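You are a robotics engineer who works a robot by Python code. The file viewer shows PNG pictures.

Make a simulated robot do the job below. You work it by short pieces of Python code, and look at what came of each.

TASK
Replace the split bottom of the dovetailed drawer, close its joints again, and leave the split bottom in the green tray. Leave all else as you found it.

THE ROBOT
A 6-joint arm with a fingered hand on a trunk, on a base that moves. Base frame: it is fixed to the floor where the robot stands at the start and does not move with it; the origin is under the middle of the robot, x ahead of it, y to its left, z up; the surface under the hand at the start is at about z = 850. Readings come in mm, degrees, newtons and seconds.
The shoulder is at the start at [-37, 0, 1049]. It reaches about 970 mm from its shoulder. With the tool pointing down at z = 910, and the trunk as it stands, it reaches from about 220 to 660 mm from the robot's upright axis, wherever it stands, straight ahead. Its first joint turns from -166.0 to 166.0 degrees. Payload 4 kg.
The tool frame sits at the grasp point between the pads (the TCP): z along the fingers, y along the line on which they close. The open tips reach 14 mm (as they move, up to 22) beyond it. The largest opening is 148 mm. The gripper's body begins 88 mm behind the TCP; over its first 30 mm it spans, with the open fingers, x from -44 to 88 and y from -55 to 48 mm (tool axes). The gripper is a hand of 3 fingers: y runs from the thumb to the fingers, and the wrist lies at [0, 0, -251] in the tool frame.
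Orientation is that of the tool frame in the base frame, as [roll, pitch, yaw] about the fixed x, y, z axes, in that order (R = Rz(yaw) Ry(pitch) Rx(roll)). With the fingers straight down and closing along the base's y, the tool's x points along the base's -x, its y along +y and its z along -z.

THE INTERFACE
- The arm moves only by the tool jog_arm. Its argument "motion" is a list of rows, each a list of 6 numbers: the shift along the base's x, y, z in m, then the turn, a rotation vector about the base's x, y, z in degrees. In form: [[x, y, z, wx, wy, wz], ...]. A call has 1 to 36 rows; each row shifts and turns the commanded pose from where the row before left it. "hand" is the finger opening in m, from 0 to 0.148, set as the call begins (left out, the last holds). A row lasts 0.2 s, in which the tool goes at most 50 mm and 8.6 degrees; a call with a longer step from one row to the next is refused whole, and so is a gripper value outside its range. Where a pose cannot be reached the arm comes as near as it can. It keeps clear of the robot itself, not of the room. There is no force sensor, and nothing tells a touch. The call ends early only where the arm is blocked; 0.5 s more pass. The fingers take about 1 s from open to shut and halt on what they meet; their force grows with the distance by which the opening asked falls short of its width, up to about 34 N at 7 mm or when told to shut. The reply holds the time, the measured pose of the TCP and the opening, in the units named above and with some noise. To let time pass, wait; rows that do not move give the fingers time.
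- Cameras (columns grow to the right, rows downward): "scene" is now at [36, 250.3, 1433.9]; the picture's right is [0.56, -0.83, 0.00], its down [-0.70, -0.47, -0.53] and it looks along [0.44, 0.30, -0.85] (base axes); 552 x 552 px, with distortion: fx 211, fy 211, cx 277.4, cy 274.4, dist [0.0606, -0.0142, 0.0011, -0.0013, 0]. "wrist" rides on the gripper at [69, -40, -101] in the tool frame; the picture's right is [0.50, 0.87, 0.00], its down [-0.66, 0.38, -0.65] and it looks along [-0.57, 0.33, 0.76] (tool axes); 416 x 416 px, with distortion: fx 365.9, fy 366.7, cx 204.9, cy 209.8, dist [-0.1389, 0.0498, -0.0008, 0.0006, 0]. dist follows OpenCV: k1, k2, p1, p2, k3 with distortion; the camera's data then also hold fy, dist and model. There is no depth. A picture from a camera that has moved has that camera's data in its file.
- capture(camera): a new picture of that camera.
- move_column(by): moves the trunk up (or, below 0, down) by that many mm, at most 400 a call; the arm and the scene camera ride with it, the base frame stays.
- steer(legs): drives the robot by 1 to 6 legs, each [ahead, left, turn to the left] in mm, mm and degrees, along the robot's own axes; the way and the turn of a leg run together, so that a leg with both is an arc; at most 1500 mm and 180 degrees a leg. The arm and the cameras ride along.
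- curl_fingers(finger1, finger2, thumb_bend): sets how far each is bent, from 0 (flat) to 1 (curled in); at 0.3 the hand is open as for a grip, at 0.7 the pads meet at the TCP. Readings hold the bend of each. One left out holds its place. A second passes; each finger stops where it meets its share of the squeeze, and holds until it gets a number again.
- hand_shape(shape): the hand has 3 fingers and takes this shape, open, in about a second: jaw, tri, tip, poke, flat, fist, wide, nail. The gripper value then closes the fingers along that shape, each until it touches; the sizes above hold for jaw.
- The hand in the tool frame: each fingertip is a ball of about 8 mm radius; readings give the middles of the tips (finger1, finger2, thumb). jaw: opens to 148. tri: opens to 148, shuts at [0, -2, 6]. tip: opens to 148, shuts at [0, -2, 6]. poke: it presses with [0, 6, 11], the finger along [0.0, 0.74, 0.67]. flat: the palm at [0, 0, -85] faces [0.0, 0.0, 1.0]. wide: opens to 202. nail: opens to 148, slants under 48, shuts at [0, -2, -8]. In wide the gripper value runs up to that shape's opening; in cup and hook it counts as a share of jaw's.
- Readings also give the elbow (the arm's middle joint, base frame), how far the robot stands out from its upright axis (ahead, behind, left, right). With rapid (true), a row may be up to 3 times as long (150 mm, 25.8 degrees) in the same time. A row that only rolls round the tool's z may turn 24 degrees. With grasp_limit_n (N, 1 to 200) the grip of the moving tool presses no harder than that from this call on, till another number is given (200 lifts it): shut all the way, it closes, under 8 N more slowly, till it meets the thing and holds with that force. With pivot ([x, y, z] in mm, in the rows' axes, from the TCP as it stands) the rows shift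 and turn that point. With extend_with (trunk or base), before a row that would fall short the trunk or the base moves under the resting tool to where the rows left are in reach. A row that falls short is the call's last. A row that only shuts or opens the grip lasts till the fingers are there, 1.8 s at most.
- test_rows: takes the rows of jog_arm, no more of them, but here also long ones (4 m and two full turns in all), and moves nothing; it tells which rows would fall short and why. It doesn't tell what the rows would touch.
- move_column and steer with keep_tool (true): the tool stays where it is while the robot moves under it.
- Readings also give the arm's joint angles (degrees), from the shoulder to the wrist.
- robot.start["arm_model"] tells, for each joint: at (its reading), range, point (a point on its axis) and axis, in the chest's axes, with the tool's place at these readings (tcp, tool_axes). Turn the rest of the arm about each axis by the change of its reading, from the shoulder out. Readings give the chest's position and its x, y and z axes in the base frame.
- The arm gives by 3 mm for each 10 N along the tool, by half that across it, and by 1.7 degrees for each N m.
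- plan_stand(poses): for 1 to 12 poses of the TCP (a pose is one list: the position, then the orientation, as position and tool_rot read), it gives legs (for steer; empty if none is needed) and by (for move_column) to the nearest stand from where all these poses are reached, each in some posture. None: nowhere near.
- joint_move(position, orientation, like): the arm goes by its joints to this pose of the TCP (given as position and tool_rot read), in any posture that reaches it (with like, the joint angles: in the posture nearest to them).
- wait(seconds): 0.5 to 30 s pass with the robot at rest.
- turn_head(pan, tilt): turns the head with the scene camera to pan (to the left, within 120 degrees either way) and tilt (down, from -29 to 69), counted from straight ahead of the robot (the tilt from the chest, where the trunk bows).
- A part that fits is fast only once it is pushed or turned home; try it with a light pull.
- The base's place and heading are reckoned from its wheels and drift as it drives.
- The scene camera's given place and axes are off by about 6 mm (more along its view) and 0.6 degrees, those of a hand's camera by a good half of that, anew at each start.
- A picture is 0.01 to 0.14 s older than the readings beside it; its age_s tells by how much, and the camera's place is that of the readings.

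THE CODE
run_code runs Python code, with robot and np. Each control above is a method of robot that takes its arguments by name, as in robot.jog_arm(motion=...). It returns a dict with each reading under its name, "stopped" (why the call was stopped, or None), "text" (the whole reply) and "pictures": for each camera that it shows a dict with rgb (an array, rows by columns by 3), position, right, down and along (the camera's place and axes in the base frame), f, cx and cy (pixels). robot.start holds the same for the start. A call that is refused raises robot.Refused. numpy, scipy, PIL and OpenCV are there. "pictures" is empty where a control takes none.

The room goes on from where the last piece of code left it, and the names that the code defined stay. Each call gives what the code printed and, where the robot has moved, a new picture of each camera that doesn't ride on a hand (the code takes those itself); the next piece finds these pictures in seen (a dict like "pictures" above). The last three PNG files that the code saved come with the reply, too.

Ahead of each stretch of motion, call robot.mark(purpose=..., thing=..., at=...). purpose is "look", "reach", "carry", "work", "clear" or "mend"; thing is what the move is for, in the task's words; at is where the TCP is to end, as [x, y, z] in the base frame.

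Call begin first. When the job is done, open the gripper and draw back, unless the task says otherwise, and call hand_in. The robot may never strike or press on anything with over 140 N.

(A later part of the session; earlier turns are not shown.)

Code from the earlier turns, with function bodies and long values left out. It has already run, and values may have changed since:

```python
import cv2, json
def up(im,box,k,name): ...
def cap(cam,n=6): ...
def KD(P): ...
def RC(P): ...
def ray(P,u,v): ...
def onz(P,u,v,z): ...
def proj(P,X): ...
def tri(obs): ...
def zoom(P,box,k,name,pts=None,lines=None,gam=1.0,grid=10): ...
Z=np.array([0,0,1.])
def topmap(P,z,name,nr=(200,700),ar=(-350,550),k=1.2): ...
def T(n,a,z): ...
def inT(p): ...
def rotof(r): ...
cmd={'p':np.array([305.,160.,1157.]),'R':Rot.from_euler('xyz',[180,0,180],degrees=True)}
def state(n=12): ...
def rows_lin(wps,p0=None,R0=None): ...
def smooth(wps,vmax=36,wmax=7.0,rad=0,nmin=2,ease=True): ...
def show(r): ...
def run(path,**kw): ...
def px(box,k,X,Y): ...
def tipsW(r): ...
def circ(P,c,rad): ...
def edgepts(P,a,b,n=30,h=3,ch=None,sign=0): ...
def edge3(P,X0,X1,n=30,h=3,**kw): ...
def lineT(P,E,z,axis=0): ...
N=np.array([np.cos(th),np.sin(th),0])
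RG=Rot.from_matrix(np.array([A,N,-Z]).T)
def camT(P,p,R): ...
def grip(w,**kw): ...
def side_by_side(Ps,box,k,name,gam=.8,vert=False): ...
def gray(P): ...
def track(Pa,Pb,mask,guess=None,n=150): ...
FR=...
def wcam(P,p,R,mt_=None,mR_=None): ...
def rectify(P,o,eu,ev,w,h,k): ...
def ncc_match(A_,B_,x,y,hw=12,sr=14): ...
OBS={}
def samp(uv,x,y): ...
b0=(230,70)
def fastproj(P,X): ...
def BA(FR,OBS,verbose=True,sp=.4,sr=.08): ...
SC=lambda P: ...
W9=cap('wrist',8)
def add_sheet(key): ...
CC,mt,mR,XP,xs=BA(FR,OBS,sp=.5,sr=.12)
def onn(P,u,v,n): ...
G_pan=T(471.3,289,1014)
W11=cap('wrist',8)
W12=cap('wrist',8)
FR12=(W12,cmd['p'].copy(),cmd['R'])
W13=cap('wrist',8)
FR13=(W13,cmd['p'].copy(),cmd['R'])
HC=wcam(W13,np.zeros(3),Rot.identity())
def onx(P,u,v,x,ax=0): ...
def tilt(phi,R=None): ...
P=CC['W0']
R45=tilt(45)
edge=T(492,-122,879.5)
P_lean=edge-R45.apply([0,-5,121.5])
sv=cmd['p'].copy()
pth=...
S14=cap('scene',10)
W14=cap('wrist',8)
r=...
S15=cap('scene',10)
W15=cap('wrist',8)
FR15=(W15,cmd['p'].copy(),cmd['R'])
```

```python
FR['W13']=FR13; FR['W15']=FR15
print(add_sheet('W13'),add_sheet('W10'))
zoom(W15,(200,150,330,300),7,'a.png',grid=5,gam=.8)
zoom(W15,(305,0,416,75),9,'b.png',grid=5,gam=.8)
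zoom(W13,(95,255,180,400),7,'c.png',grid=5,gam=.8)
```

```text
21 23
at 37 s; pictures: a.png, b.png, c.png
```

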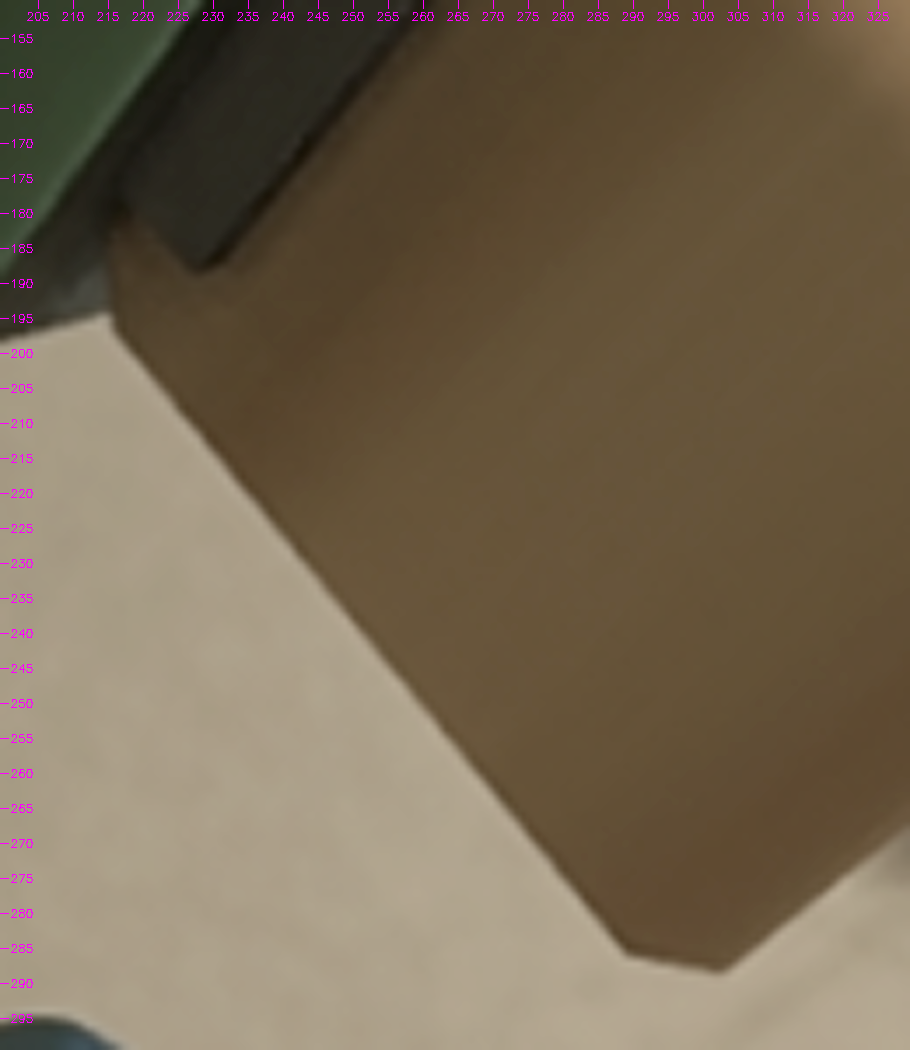

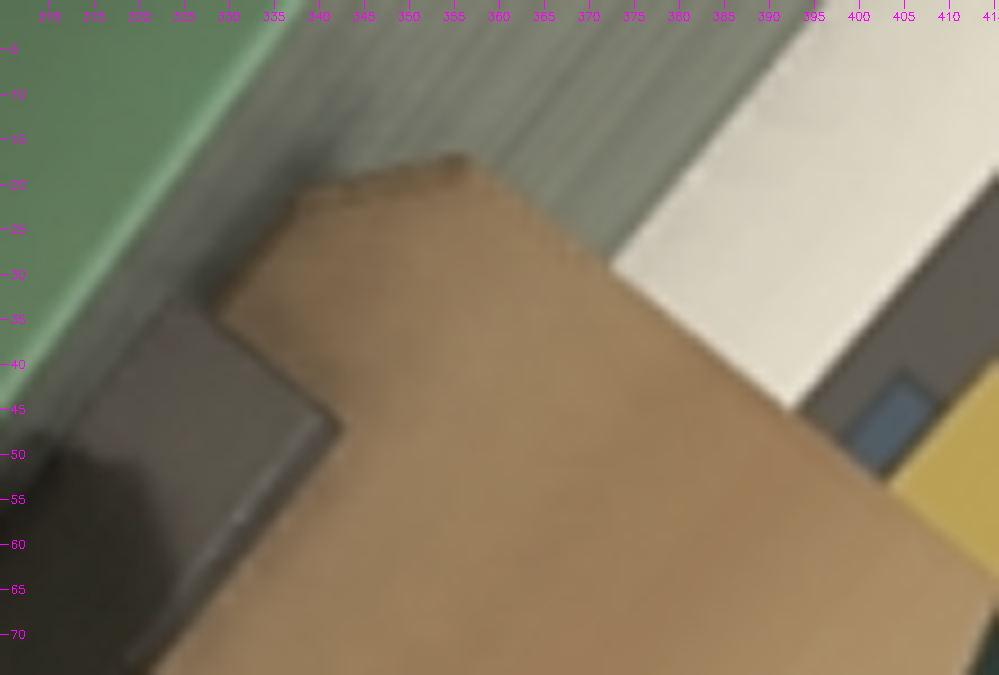

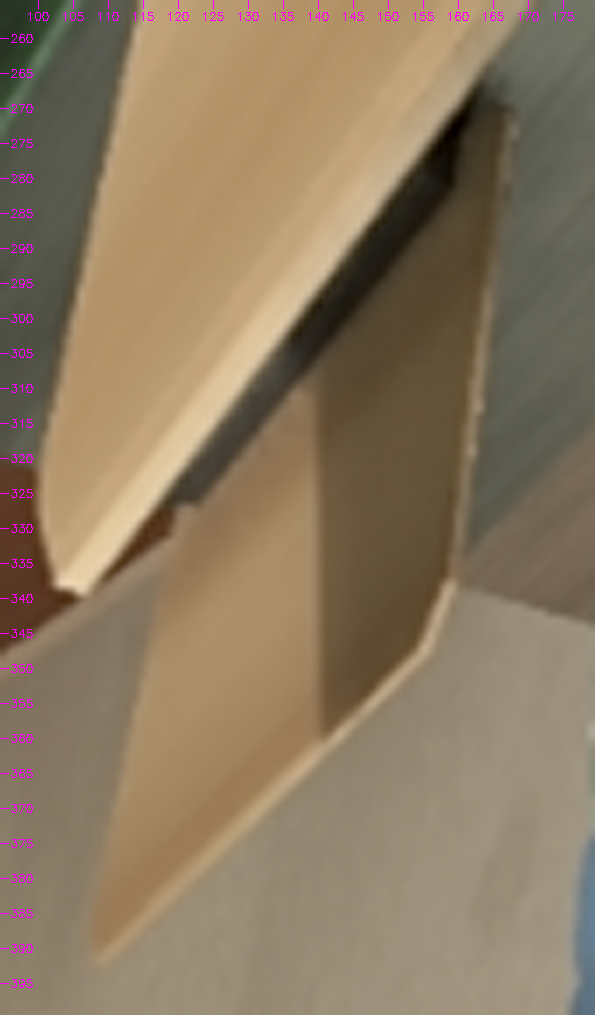

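```python
bb=(95,255)
OBS['nb_c1']['W13']=px(bb,7,451,580); OBS['nb_c2']['W13']=px(bb,7,424,648); OBS['hold_tl']['W13']=px(bb,7,453,186)
OBS['nb_c3']={'W13':px(bb,7,98,963),'W15':px((200,150),7,724,973),'S':px((350,230),5,868,132)}
OBS['nb_c4']={'W15':px((200,150),7,627,955),'S':px((350,230),5,877,148)}
OBS['nb_c2']['S']=px((350,230),5,452,51)
OBS['hold_tl']['W15']=px((305,0),9,344,428)
OBS['hold_tr']={'W15':px((200,150),7,208,274),'W9':px((100,290),8,146,560),'W1':px((95,285),8,220,544)}
OBS['nb_c0']={'W15':px((305,0),9,465,153),'W0':px((0,160),4,277,152),'W13':px(bb,7,510,122)}
bb=(70,305)
OBS['pan_c']={'W9':px((45,190),9,738,437),'W10':px(bb,14,460,455)}
OBS['pan_cn']={'W9':px((45,190),9,716,426),'W10':px(bb,14,390,437)}
OBS['sh_far']={'W9':px((45,190),9,888,510),'W10':px(bb,14,777,510)}
OBS['g_out_near']={'W9':px((45,190),9,651,468),'W10':px(bb,14,302,437)}
OBS['pin2_far']={'W9':px((45,190),9,583,391),'W10':px(bb,14,165,335)}
OBS['crackfork']['W10']=(196.3,101.8)
CC,mt,mR,XP,xs=BA(FR,OBS,sp=.5,sr=.12)
for n in ['s_nr','s_fr','crackfork','pan_c','pan_cn','sh_far','g_out_near','pin2_far','nb_c0','nb_c1','nb_c2','nb_c3','nb_c4','hold_tl','hold_tr','base_bot']: print(n,inT(XP[n]),[(proj(CC[k],XP[n])[0]-uv).round(1) for k,uv in OBS[n].items()])
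```

```text
mount [-2.23  1.19  3.5  -0.12 -0.37 -0.1 ] +- [0.74 0.83 1.38 0.1  0.09 0.13]
scene [-0.06  4.81  1.9  -0.06 -0.54 -0.47]
W0 [-0.09  0.13 -0.33  0.03  0.04  0.11] 0.054574988019425064
W1 [-0.17  1.04  0.36 -0.09  0.12 -0.09] 0.046234534978736974
W2 [-0.28 -0.15 -0.41  0.14 -0.29  0.01] 0.05383694481517409
W5 [ 0.21  0.28  0.45  0.1  -0.19  0.06] 0.0524105312408949
W6 [-0.51 -0.14 -0.12  0.01  0.09  0.01] 0.09912866306325441
W9 [-0.14 -1.   -0.12 -0.14  0.16 -0.  ] 0.047271663824041354
W10 [ 0.6  -0.27 -0.04 -0.11  0.1  -0.02] 0.04198554749916639
W13 [ 0.13 -0.04  0.25 -0.05 -0.02 -0.02] 0.05082521629267944
W15 [ 0.24  0.11 -0.05  0.06  0.02 -0.  ] 0.07668481116053272
s_nr [ 424.45  191.93 1033.42] [array([-0.1,  0.2]), array([-0.3,  0. ]), array([ 0.1, -0.1])]
s_fr [ 482.79  192.15 1033.68] [array([-0.1,  0.1]), array([ 0. , -0.1]), array([-0.1,  0. ]), array([-0. , -0.2])]
crackfork [466.7  289.94 953.13] [array([ 0.2, -0.8]), array([-0.5, -0.1]), array([0.2, 0.2]), array([-0.1,  0. ])]
pan_c [ 469.28  199.46 1026.95] [array([0., 0.]), array([-0., -0.])]
pan_cn [ 467.04  199.47 1027.03] [array([-1.1, -0.1]), array([0.4, 0.1])]
sh_far [ 482.17  193.02 1022.11] [array([0.1, 0. ]), array([-0.1, -0. ])]
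g_out_near [ 466.3   188.23 1021.93] [array([-0.3, -0.1]), array([0.2, 0. ])]
pin2_far [ 459.77  193.77 1022.73] [array([0.1, 0. ]), array([-0.1, -0. ])]
nb_c0 [603.15 -53.05 882.61] [array([-0. ,  0.5]), array([0.6, 0. ]), array([-0.1, -1.6])]
nb_c1 [599.89 -52.39 997.57] [array([ 0.1, -0.2]), array([-0.1,  0.2]), array([ 0.2, -0.1]), array([0. , 0.1])]
nb_c2 [ 599.75  -62.6  1007.27] [array([-0. , -0.2]), array([-0.1,  0.2]), array([ 0.3, -0.4]), array([-0.1,  0.3]), array([-0.5, -0.3])]
nb_c3 [ 599.26 -247.09 1006.68] [array([-0. ,  0.1]), array([ 0.1, -0.2]), array([0.2, 0.2])]
nb_c4 [ 601.52 -258.86  996.93] [array([-0.1,  0.1]), array([-0.2, -0.1])]
hold_tl [600.78 -75.08 889.9 ] [array([-0.7, -0.1]), array([-0. , -0.3]), array([-0. ,  0.1]), array([0.2, 0.2]), array([ 0.1, -0.2])]
hold_tr [ 601.26 -237.49  888.22] [array([-0. , -0.1]), array([-0. ,  0.2]), array([-0.,  0.])]
base_bot [399.7  161.02 872.31] [array([0. , 0.2]), array([-0.1, -0. ])]
at 37 s; pictures: none, as the robot has not moved
```

```python
G_new=T(605.5,-155.5,996.2)
robot.mark(purpose='reach',thing='new bottom',at=[float(x) for x in G_new])
pth=smooth([(T(412,-124,1010),tilt(38)),(T(520,-145,1062),tilt(10)),(G_new+46*Z,RG)],vmax=34,wmax=6,rad=40)
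for p,R in pth: print(inT(p),'tip',inT(p+R.apply([0,15,14])))
t=robot.test_rows(motion=rows_lin(pth+[(G_new,RG),(G_new+30*Z,RG),(T(560,-100,1090),RG),(T(480,60,1175),RG)]))['text']; print(t)
if t.startswith('every'):
    r=run(pth,hand=0.046)
    r16=r;S16=cap('scene',10);W16=cap('wrist',8); FR16=(W16,cmd['p'].copy(),cmd['R'])
    zoom(W16,(0,0,416,416),2.5,'a.png',grid=20,gam=.8)
    zoom(S16,(350,170,552,430),4,'b.png')
```

```text
[ 402.18 -122.41  966.33] tip [ 422.7  -122.41  966.52]
[ 407.47 -123.28  988.86] tip [ 427.97 -123.28  988.  ]
[ 420.91 -125.74 1012.78] tip [ 441.26 -125.74 1010.21]
[ 442.81 -129.99 1024.84] tip [ 462.8  -129.99 1020.22]
[ 465.51 -134.41 1035.77] tip [ 484.93 -134.41 1029.12]
[ 488.22 -138.82 1046.7 ] tip [ 506.85 -138.82 1038.1 ]
[ 511.33 -143.22 1056.84] tip [ 528.99 -143.22 1046.4 ]
[ 539.5  -147.37 1057.25] tip [ 556.25 -147.37 1045.4 ]
[ 571.62 -151.34 1050.05] tip [ 587.55 -151.34 1037.12]
[ 594.21 -154.11 1044.82] tip [ 609.53 -154.11 1031.16]
[ 605.5 -155.5 1042.2] tip [ 620.5 -155.5 1028.2]
every row is in reach
fingertips at the last pose, as now bent (base frame): [[464.0, 269.0, 1169.0], [502.0, 139.0, 1169.0], [370.0, 170.0, 1169.0]]
t 39.8 posT [ 608.1  -156.62 1042.3 ] cmdT [ 605.5 -155.5 1042.2] roterr [-0.02  0.41 -0.35] w 45.3 tips [[27.1, 14.8, 6.3], [-26.2, 15.3, 5.4], [0.0, -31.5, 6.3]] stopped None j [-2.0, 42.8, 0.0, 35.0, -0.3, 92.3, -14.1] chest [-66.4, -1.0, 1054.2]
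at 40 s; pictures: scene, a.png, b.png
```

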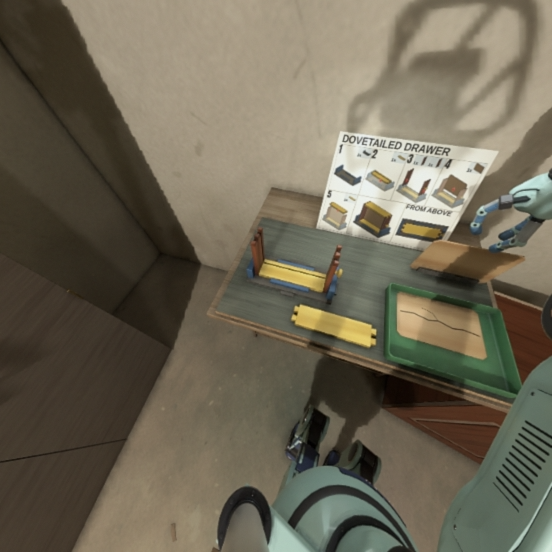

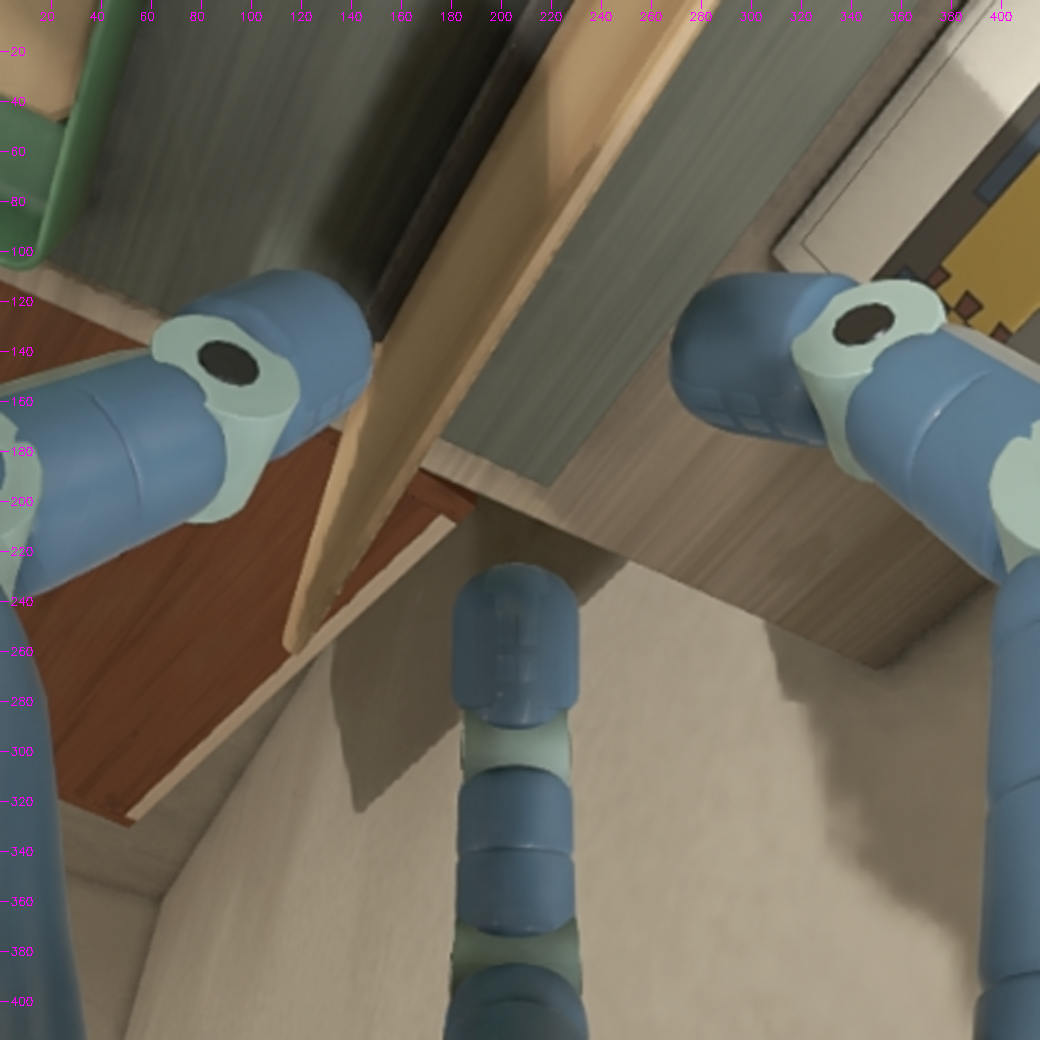

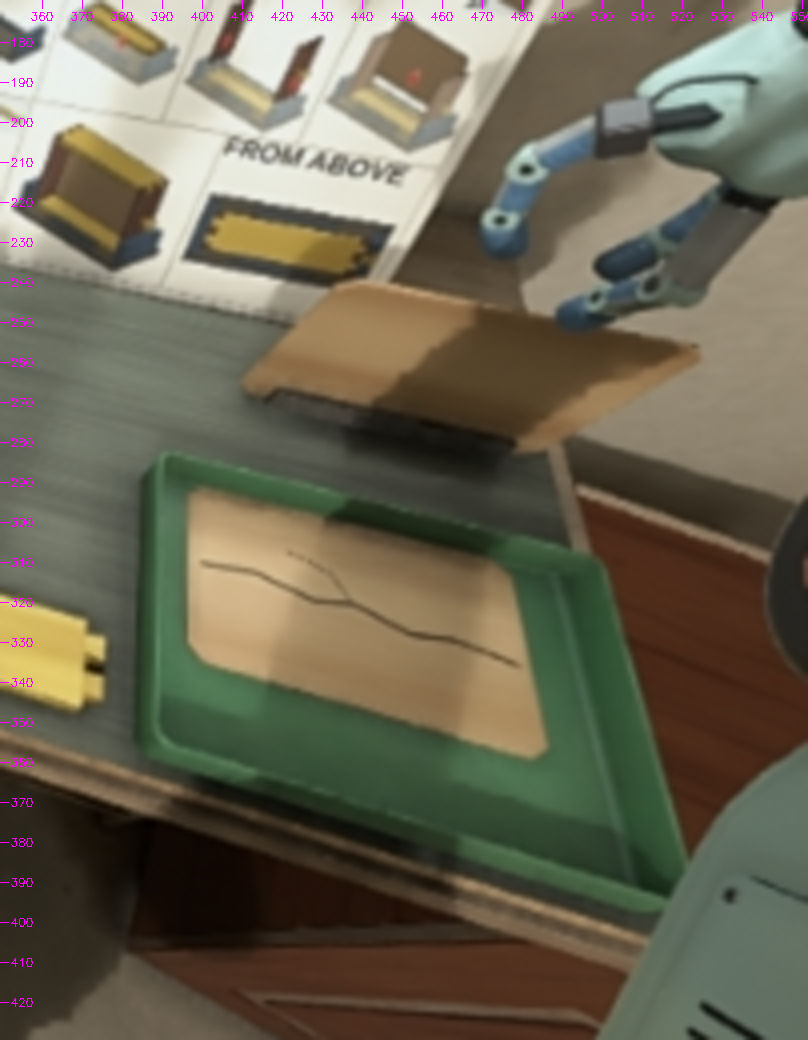

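```python
P=wcam(*FR16)
zoom(W16,(100,215,160,275),14,'a.png',grid=5,gam=.7,pts=proj(P,[XP['nb_c3'],XP['nb_c4']]))
E=edgepts(W16,(125,253),(285,3),40,4)
print('far top edge',lineT(P,E,1007.2)[0], inT(onz(P,*E[2],1007.2)), inT(onz(P,*E[-1],1007.2)))
for k,Pk,a_,b_,z in [('W9',wcam(*FR['W9']),(152,200),(277,3),1025.2),('W10',wcam(*FR['W10']),(135,297),(350,3),1025.2)]:
    E=edgepts(Pk,a_,b_,40,3); print(k,lineT(Pk,E,z)[0], inT(onz(Pk,*E[2],z)), inT(onz(Pk,*E[-1],z)))
print(inT(onz(P,118.3,261,1007.2)),inT(onz(wcam(*FR['W10']),*OBS['pan_c']['W10'],1025.2)),inT(onz(wcam(*FR['W9']),*OBS['pan_c']['W9'],1025.2)))
print('holder top edge',inT(onz(P,228,1,889.5)),inT(onz(P,153,130,889.5)))
```

```text
far top edge -0.5975939241973172 [ 606.04 -227.44 1007.2 ] [ 603.12  -97.29 1007.2 ]
W9 0.2145993758404279 [ 470.41  241.15 1025.2 ] [ 470.81  344.47 1025.2 ]
W10 -0.12325865621181185 [ 469.37  247.2  1025.2 ] [ 469.2   357.82 1025.2 ]
[ 603.18 -246.72 1007.2 ] [ 469.5   196.79 1025.2 ] [ 470.29  198.66 1025.2 ]
holder top edge [ 603.31 -122.41  889.5 ] [ 602.2  -228.86  889.5 ]
at 40 s; pictures: a.png
```

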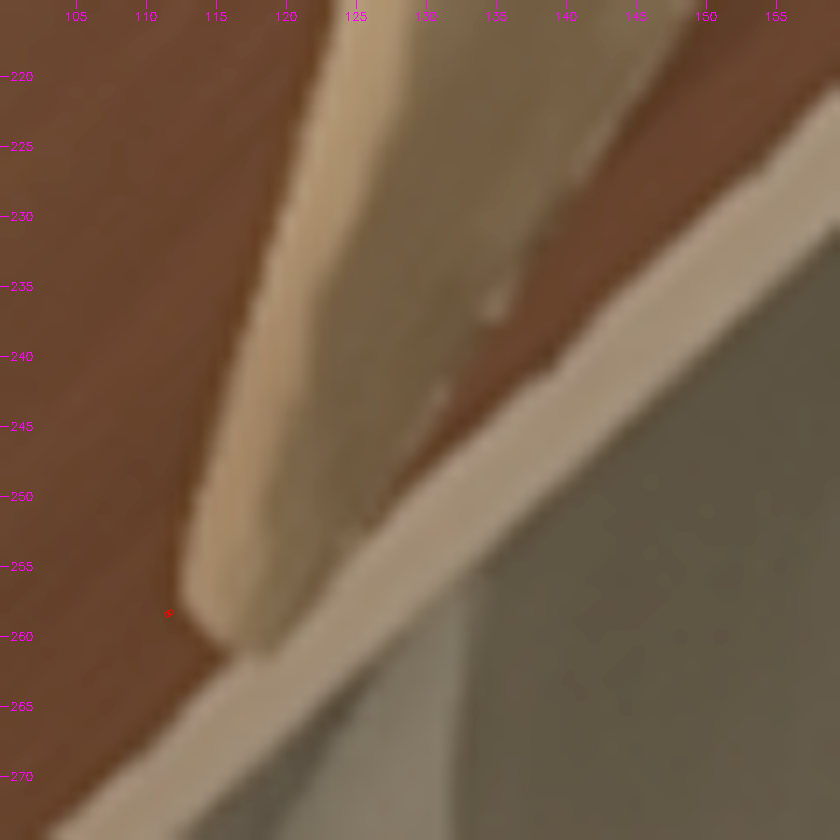

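```python
G_new=T(607.0,-155.5,996.2)
r=run(smooth([(G_new,RG)],vmax=16))
W17=cap('wrist',6); FR17=(W17,cmd['p'].copy(),cmd['R'])
r=robot.jog_arm(motion=[[0,0,0,0,0,0]],hand=0.0); show(r)
r18=r;W18=cap('wrist',8); FR18=(W18,cmd['p'].copy(),cmd['R'])
side_by_side([W17,W18],(0,0,416,416),1.5,'a.png')
side_by_side([W11,W13,W17,W18],(80,280,150,360),5,'b.png')
```

```text
t 40.9 posT [ 608.92 -157.38  996.7 ] cmdT [ 607.  -155.5  996.2] roterr [ 0.07  0.12 -0.25] w 45.1 tips [[27.1, 14.8, 6.3], [-27.1, 15.4, 6.3], [0.0, -31.5, 6.3]] stopped None j [-1.9, 41.9, 0.0, 44.3, -0.2, 83.8, -14.2] chest [-66.5, -1.0, 1054.2]
t 42.8 posT [ 608.96 -157.6   997.2 ] cmdT [ 607.  -155.5  996.2] roterr [-0.03  0.1  -0.25] w 3.1 tips [[11.2, 6.9, 6.0], [-6.3, 5.8, 7.1], [-0.6, -10.9, 7.3]] stopped None j [-1.9, 41.8, 0.0, 44.3, -0.3, 83.8, -14.2] chest [-66.6, -1.0, 1054.2]
at 43 s; pictures: scene, a.png, b.png
```

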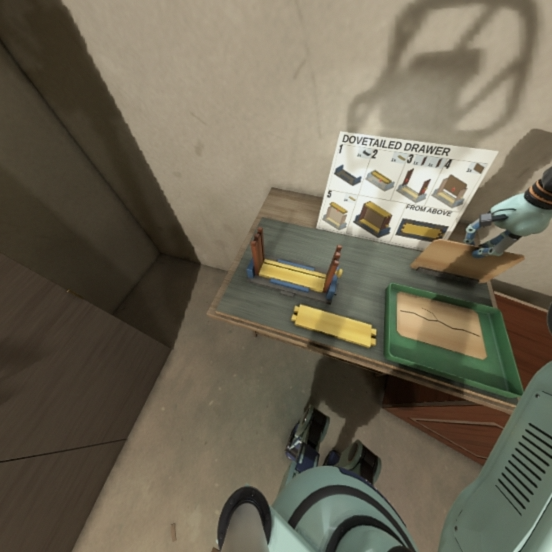

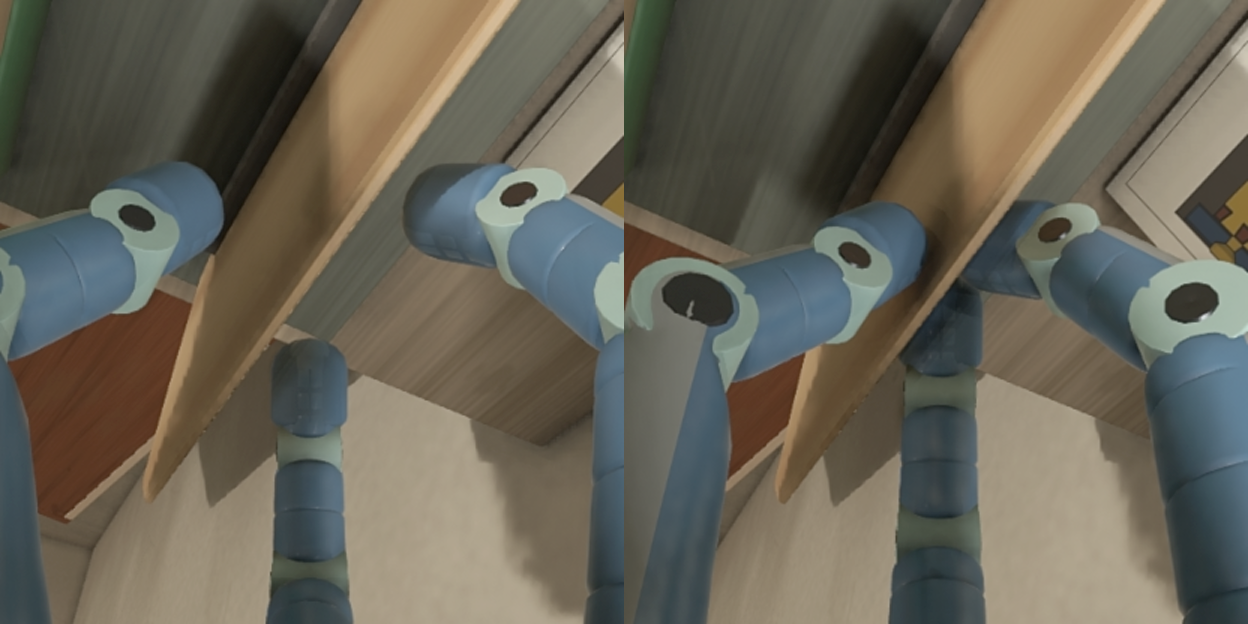

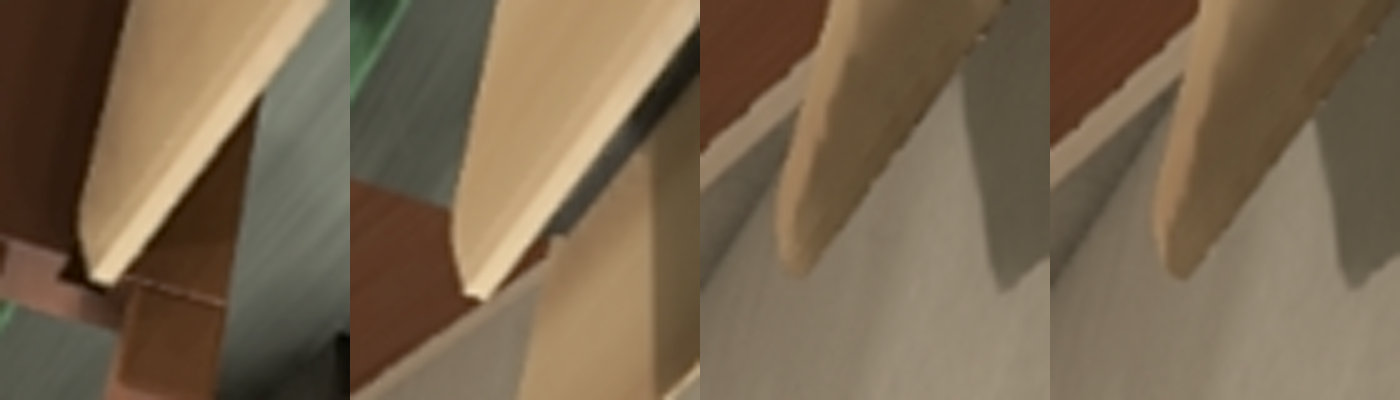

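```python
robot.mark(purpose='carry',thing='new bottom',at=[float(x) for x in G_pan+140*Z])
r=run([(G_new+dz*Z,RG) for dz in (0.5,2,5,10,17,26,34)])
r19=r;W19=cap('wrist',8);S19=cap('scene',6); FR19=(W19,cmd['p'].copy(),cmd['R'])
side_by_side([W13,W19],(0,0,416,416),1.5,'a.png')
zoom(S19,(390,190,552,300),6,'b.png')
```

```text
t 44.5 posT [ 609.98 -155.19 1030.1 ] cmdT [ 607.  -155.5 1030.2] roterr [-0.    0.   -0.25] w 4.1 tips [[5.9, 5.1, 2.6], [-4.6, 4.3, 4.1], [-0.3, -7.4, 4.7]] stopped None j [-2.0, 42.2, 0.0, 38.1, -0.3, 89.5, -14.1] chest [-66.6, -1.0, 1054.2]
at 45 s; pictures: scene, a.png, b.png
```

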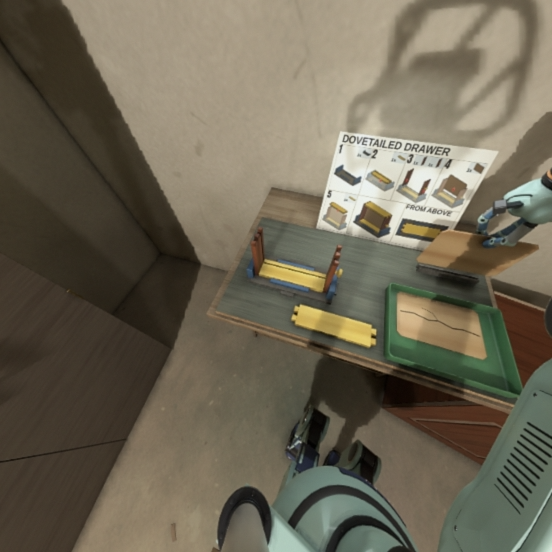

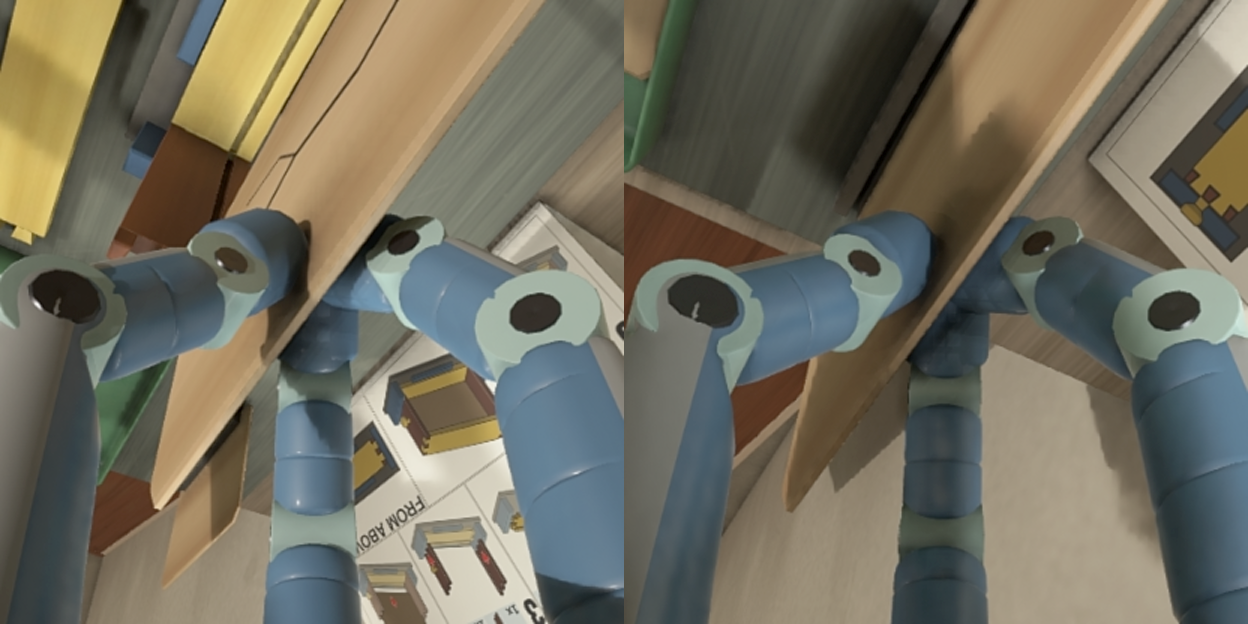

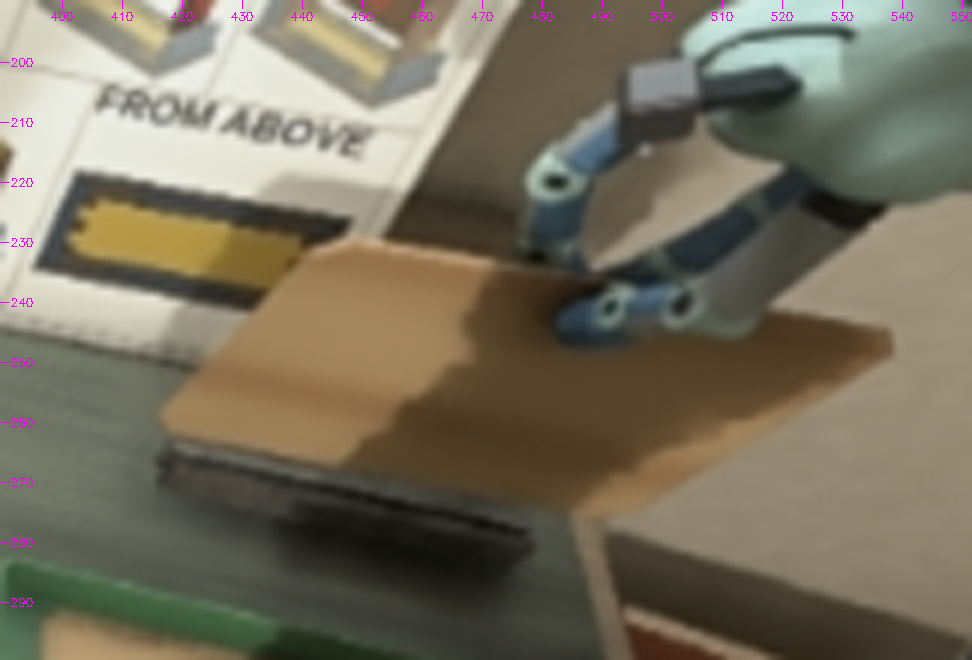

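```python
pth=smooth([(T(565,-110,1095),RG),(T(485,30,1180),RG),(T(471.3,275,1184),RG),(G_pan+150*Z,RG)],vmax=32,rad=28)
for p,R in pth: print(inT(p),'lower edge z',round(p[2]-124),'left end a',round(inT(p)[1]+103))
t=robot.test_rows(motion=rows_lin(pth))['text']; print(t)
if t.startswith('every'):
    r=run(pth)
    r20=r;S20=cap('scene',20);W20=cap('wrist',10); FR20=(W20,cmd['p'].copy(),cmd['R'])
    zoom(W20,(0,0,416,416),2.5,'a.png',grid=20,gam=.9)
    zoom(S20,(240,160,370,310),7,'b.png')
```

```text
[ 601.8  -149.87 1038.22] lower edge z 914 left end a -47
[ 591.41 -138.61 1054.25] lower edge z 930 left end a -36
[ 576.57 -122.53 1077.15] lower edge z 953 left end a -20
[ 561.98 -104.22 1097.86] lower edge z 974 left end a -1
[ 548.03  -80.29 1113.04] lower edge z 989 left end a 23
[ 534.12  -55.96 1127.81] lower edge z 1004 left end a 47
[ 520.22  -31.63 1142.58] lower edge z 1019 left end a 71
[ 506.31   -7.3  1157.36] lower edge z 1033 left end a 96
[ 492.47   17.07 1172.06] lower edge z 1048 left end a 120
[ 484.28   44.84 1180.11] lower edge z 1056 left end a 148
[ 482.41   76.4  1180.76] lower edge z 1057 left end a 179
[ 480.64  108.03 1181.27] lower edge z 1057 left end a 211
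[ 478.87  139.66 1181.79] lower edge z 1058 left end a 243
[ 477.1   171.28 1182.31] lower edge z 1058 left end a 274
[ 475.33  202.91 1182.82] lower edge z 1059 left end a 306
[ 473.56  234.54 1183.34] lower edge z 1059 left end a 338
[ 471.86  265.68 1182.91] lower edge z 1059 left end a 369
[ 471.32  282.46 1172.73] lower edge z 1049 left end a 385
[ 471.3  289.  1164. ] lower edge z 1040 left end a 392
every row is in reach
fingertips at the last pose, as now bent (base frame): [[376.0, 416.0, 1161.0], [378.0, 407.0, 1160.0], [365.0, 407.0, 1159.0]]
t 48.7 posT [ 473.63  288.02 1163.  ] cmdT [ 471.3  289.  1164. ] roterr [-0.03  0.1  -0.25] w 4.1 tips [[5.9, 5.1, 2.6], [-3.7, 4.9, 4.1], [-0.3, -7.4, 4.7]] stopped None j [-50.4, 27.0, 0.0, 49.7, -7.8, 96.8, 33.0] chest [-66.5, -0.9, 1054.2]
at 49 s; pictures: scene, a.png, b.png
```

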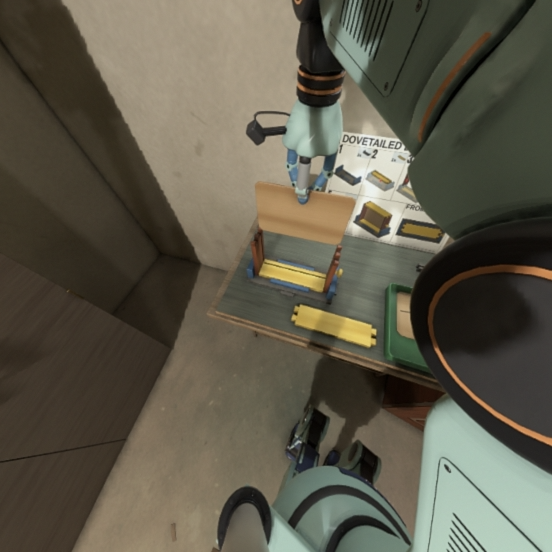

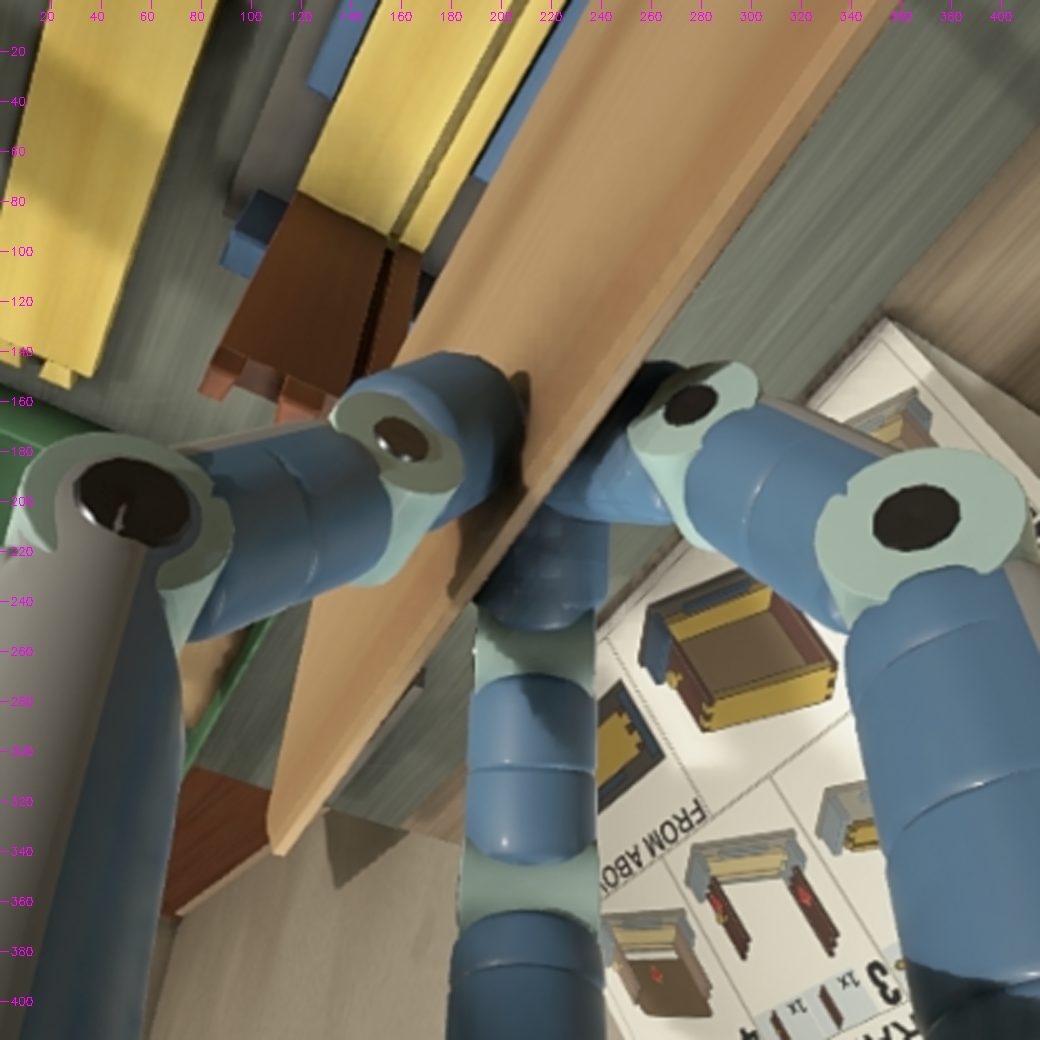

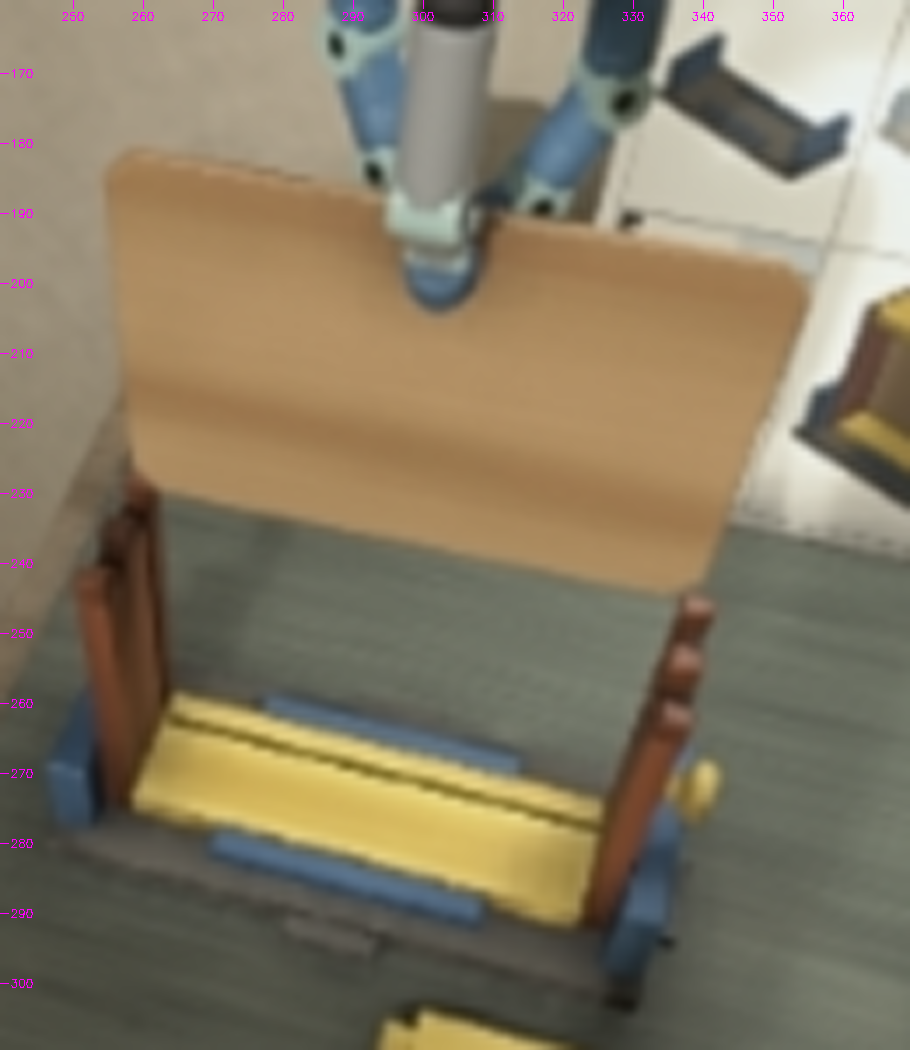

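```python
FR['W20']=FR20; FR['W12']=FR12
print(add_sheet('W20'),add_sheet('W12'))
def lk(Pa,Pb,pts,guess,win=11):
    q=np.array(pts,np.float32)[:,None]; q0=np.array(guess,np.float32)[:,None].copy()
    ga=gray(Pa).astype(float);gb=gray(Pb).astype(float); gb=np.clip(gb*ga.mean()/gb.mean(),0,255)
    q2,st,er=cv2.calcOpticalFlowPyrLK(ga.astype(np.uint8),gb.astype(np.uint8),q,q0,winSize=(win,win),maxLevel=0,flags=cv2.OPTFLOW_USE_INITIAL_FLOW)
    return q2[:,0]
zoom(W20,(70,20,200,175),7,'a.png',grid=5,gam=.7)
zoom(W13,(65,20,195,175),7,'b.png',grid=5,gam=.7)
side_by_side([W12,W20],(90,300,135,350),12,'c.png')
```

```text
Traceback (most recent call last):
  File "code44", line 3, in <module>
    print(add_sheet('W20'),add_sheet('W12'))
          ~~~~~~~~~^^^^^^^
  File "code27", line 10, in add_sheet
    _,i=tr.query(ob['W1']); y,x=divmod(i,uvr.shape[1])
                 ~~^^^^^^
KeyError: 'W1'
at 49 s; pictures: none, as the robot has not moved
```

```python
OBS['Sh_far']=OBS.pop('sh_far')
print(add_sheet('W20'),add_sheet('W12'))
zoom(W20,(70,20,200,175),7,'a.png',grid=5,gam=.7)
zoom(W13,(65,20,195,175),7,'b.png',grid=5,gam=.7)
side_by_side([W12,W20],(90,300,135,350),12,'c.png')
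```

```text
22 13
at 49 s; pictures: a.png, b.png, c.png
```

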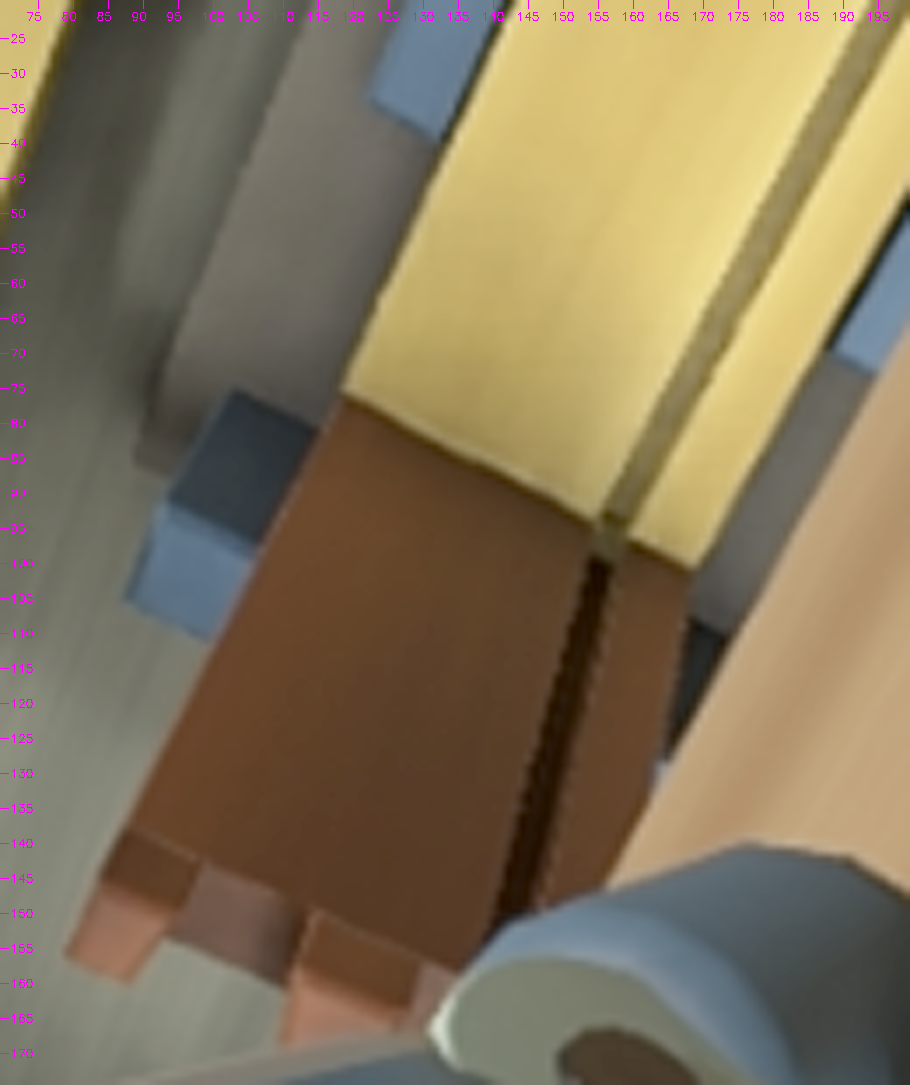

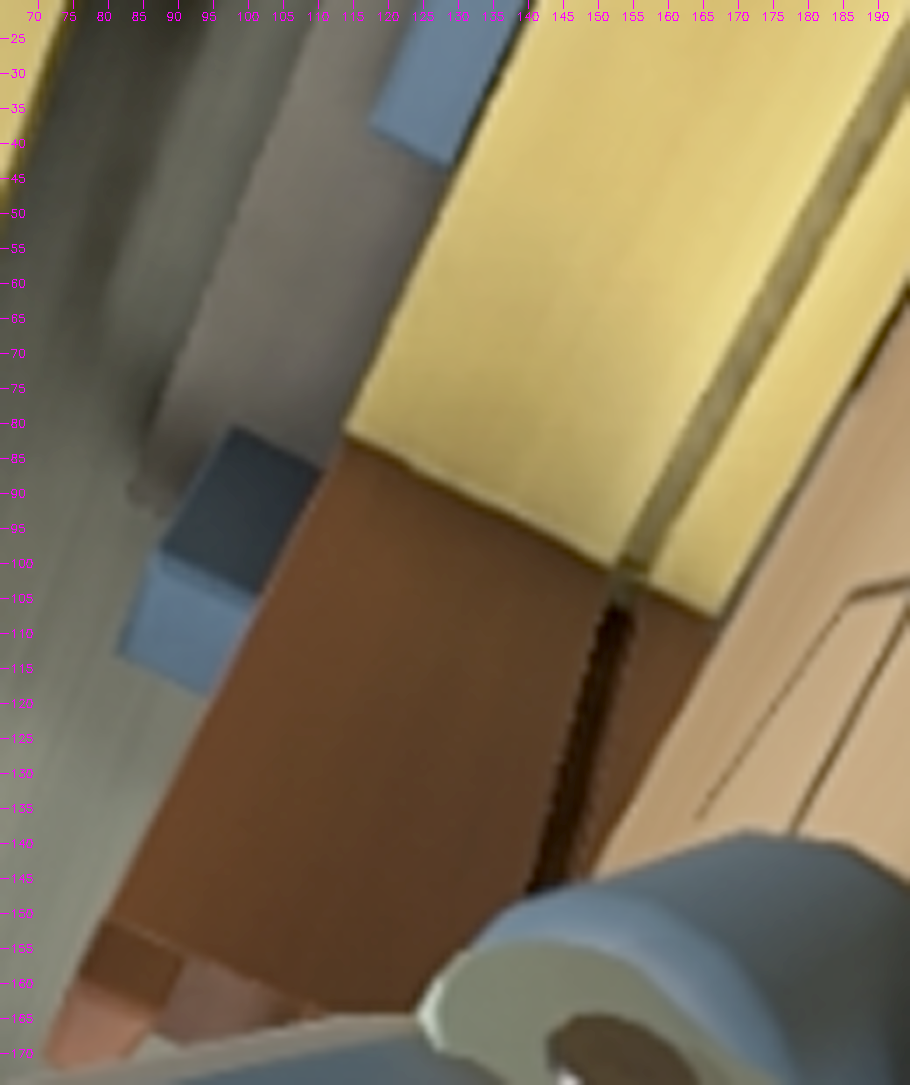

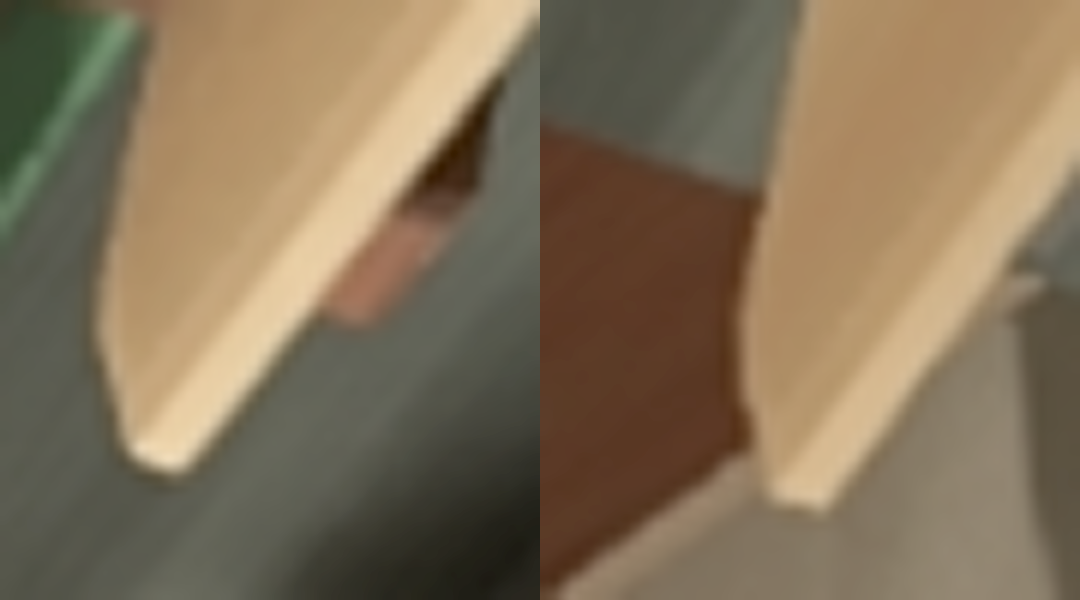

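```python
b20=(70,20);b13=(65,20)
OBS['bar_r']['W20']=px(b20,7,368,98); OBS['bar_r']['W13']=px(b13,7,369,123)
OBS['blk']['W20']=px(b20,7,234,388); OBS['blk']['W13']=px(b13,7,234,426)
OBS['blk_out_top']['W20']=px(b20,7,124,598); OBS['blk_out_top']['W13']=px(b13,7,115,654)
OBS['low_nr']={'W9':px((55,45),9,414,597),'W20':px(b20,7,340,392),'W13':px(b13,7,342,431),'W0':px(b0,5,326,254)}
OBS['low_fr']={'W20':px(b20,7,695,570),'W13':px(b13,7,718,620)}
OBS['pin1_far']={'W9':px((45,190),9,209,245),'W20':px(b20,7,203,863),'W13':px(b13,7,185,957)}
OBS['pin2_near']={'W9':px((45,190),9,392,318),'W20':px(b20,7,311,910)}
OBS['Sh_near']={'W9':px((45,190),9,80,191),'W20':px(b20,7,127,828),'W13':px(b13,7,103,917)}
OBS['pin2_far']['W20']=px(b20,7,420,961)
for n in ['bar_r','blk','low_nr','blk_out_top']:
    g=proj(wcam(*FR12),XP[n] if n in XP else T(424.3,192,895))[0]
    q=lk(W9,W12,[OBS[n]['W9']],[g])[0]; print(n,g,q)
    if n!='blk_out_top' and np.abs(q-g).max()<2.5: OBS[n]['W12']=tuple(q)
CC,mt,mR,XP,xs=BA(FR,OBS,sp=.5,sr=.12)
for n in ['s_nr','s_fr','low_nr','low_fr','Sh_near','pin1_far','pin2_near','pin2_far','Sh_far','g_out_near','pan_c']: print(n,inT(XP[n]),[(proj(CC[k],XP[n])[0]-uv).round(1) for k,uv in OBS[n].items()])
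```

```text
Traceback (most recent call last):
  File "code46", line 14, in <module>
    q=lk(W9,W12,[OBS[n]['W9']],[g])[0]; print(n,g,q)
      ^^
NameError: name 'lk' is not defined
at 49 s; pictures: none, as the robot has not moved
```

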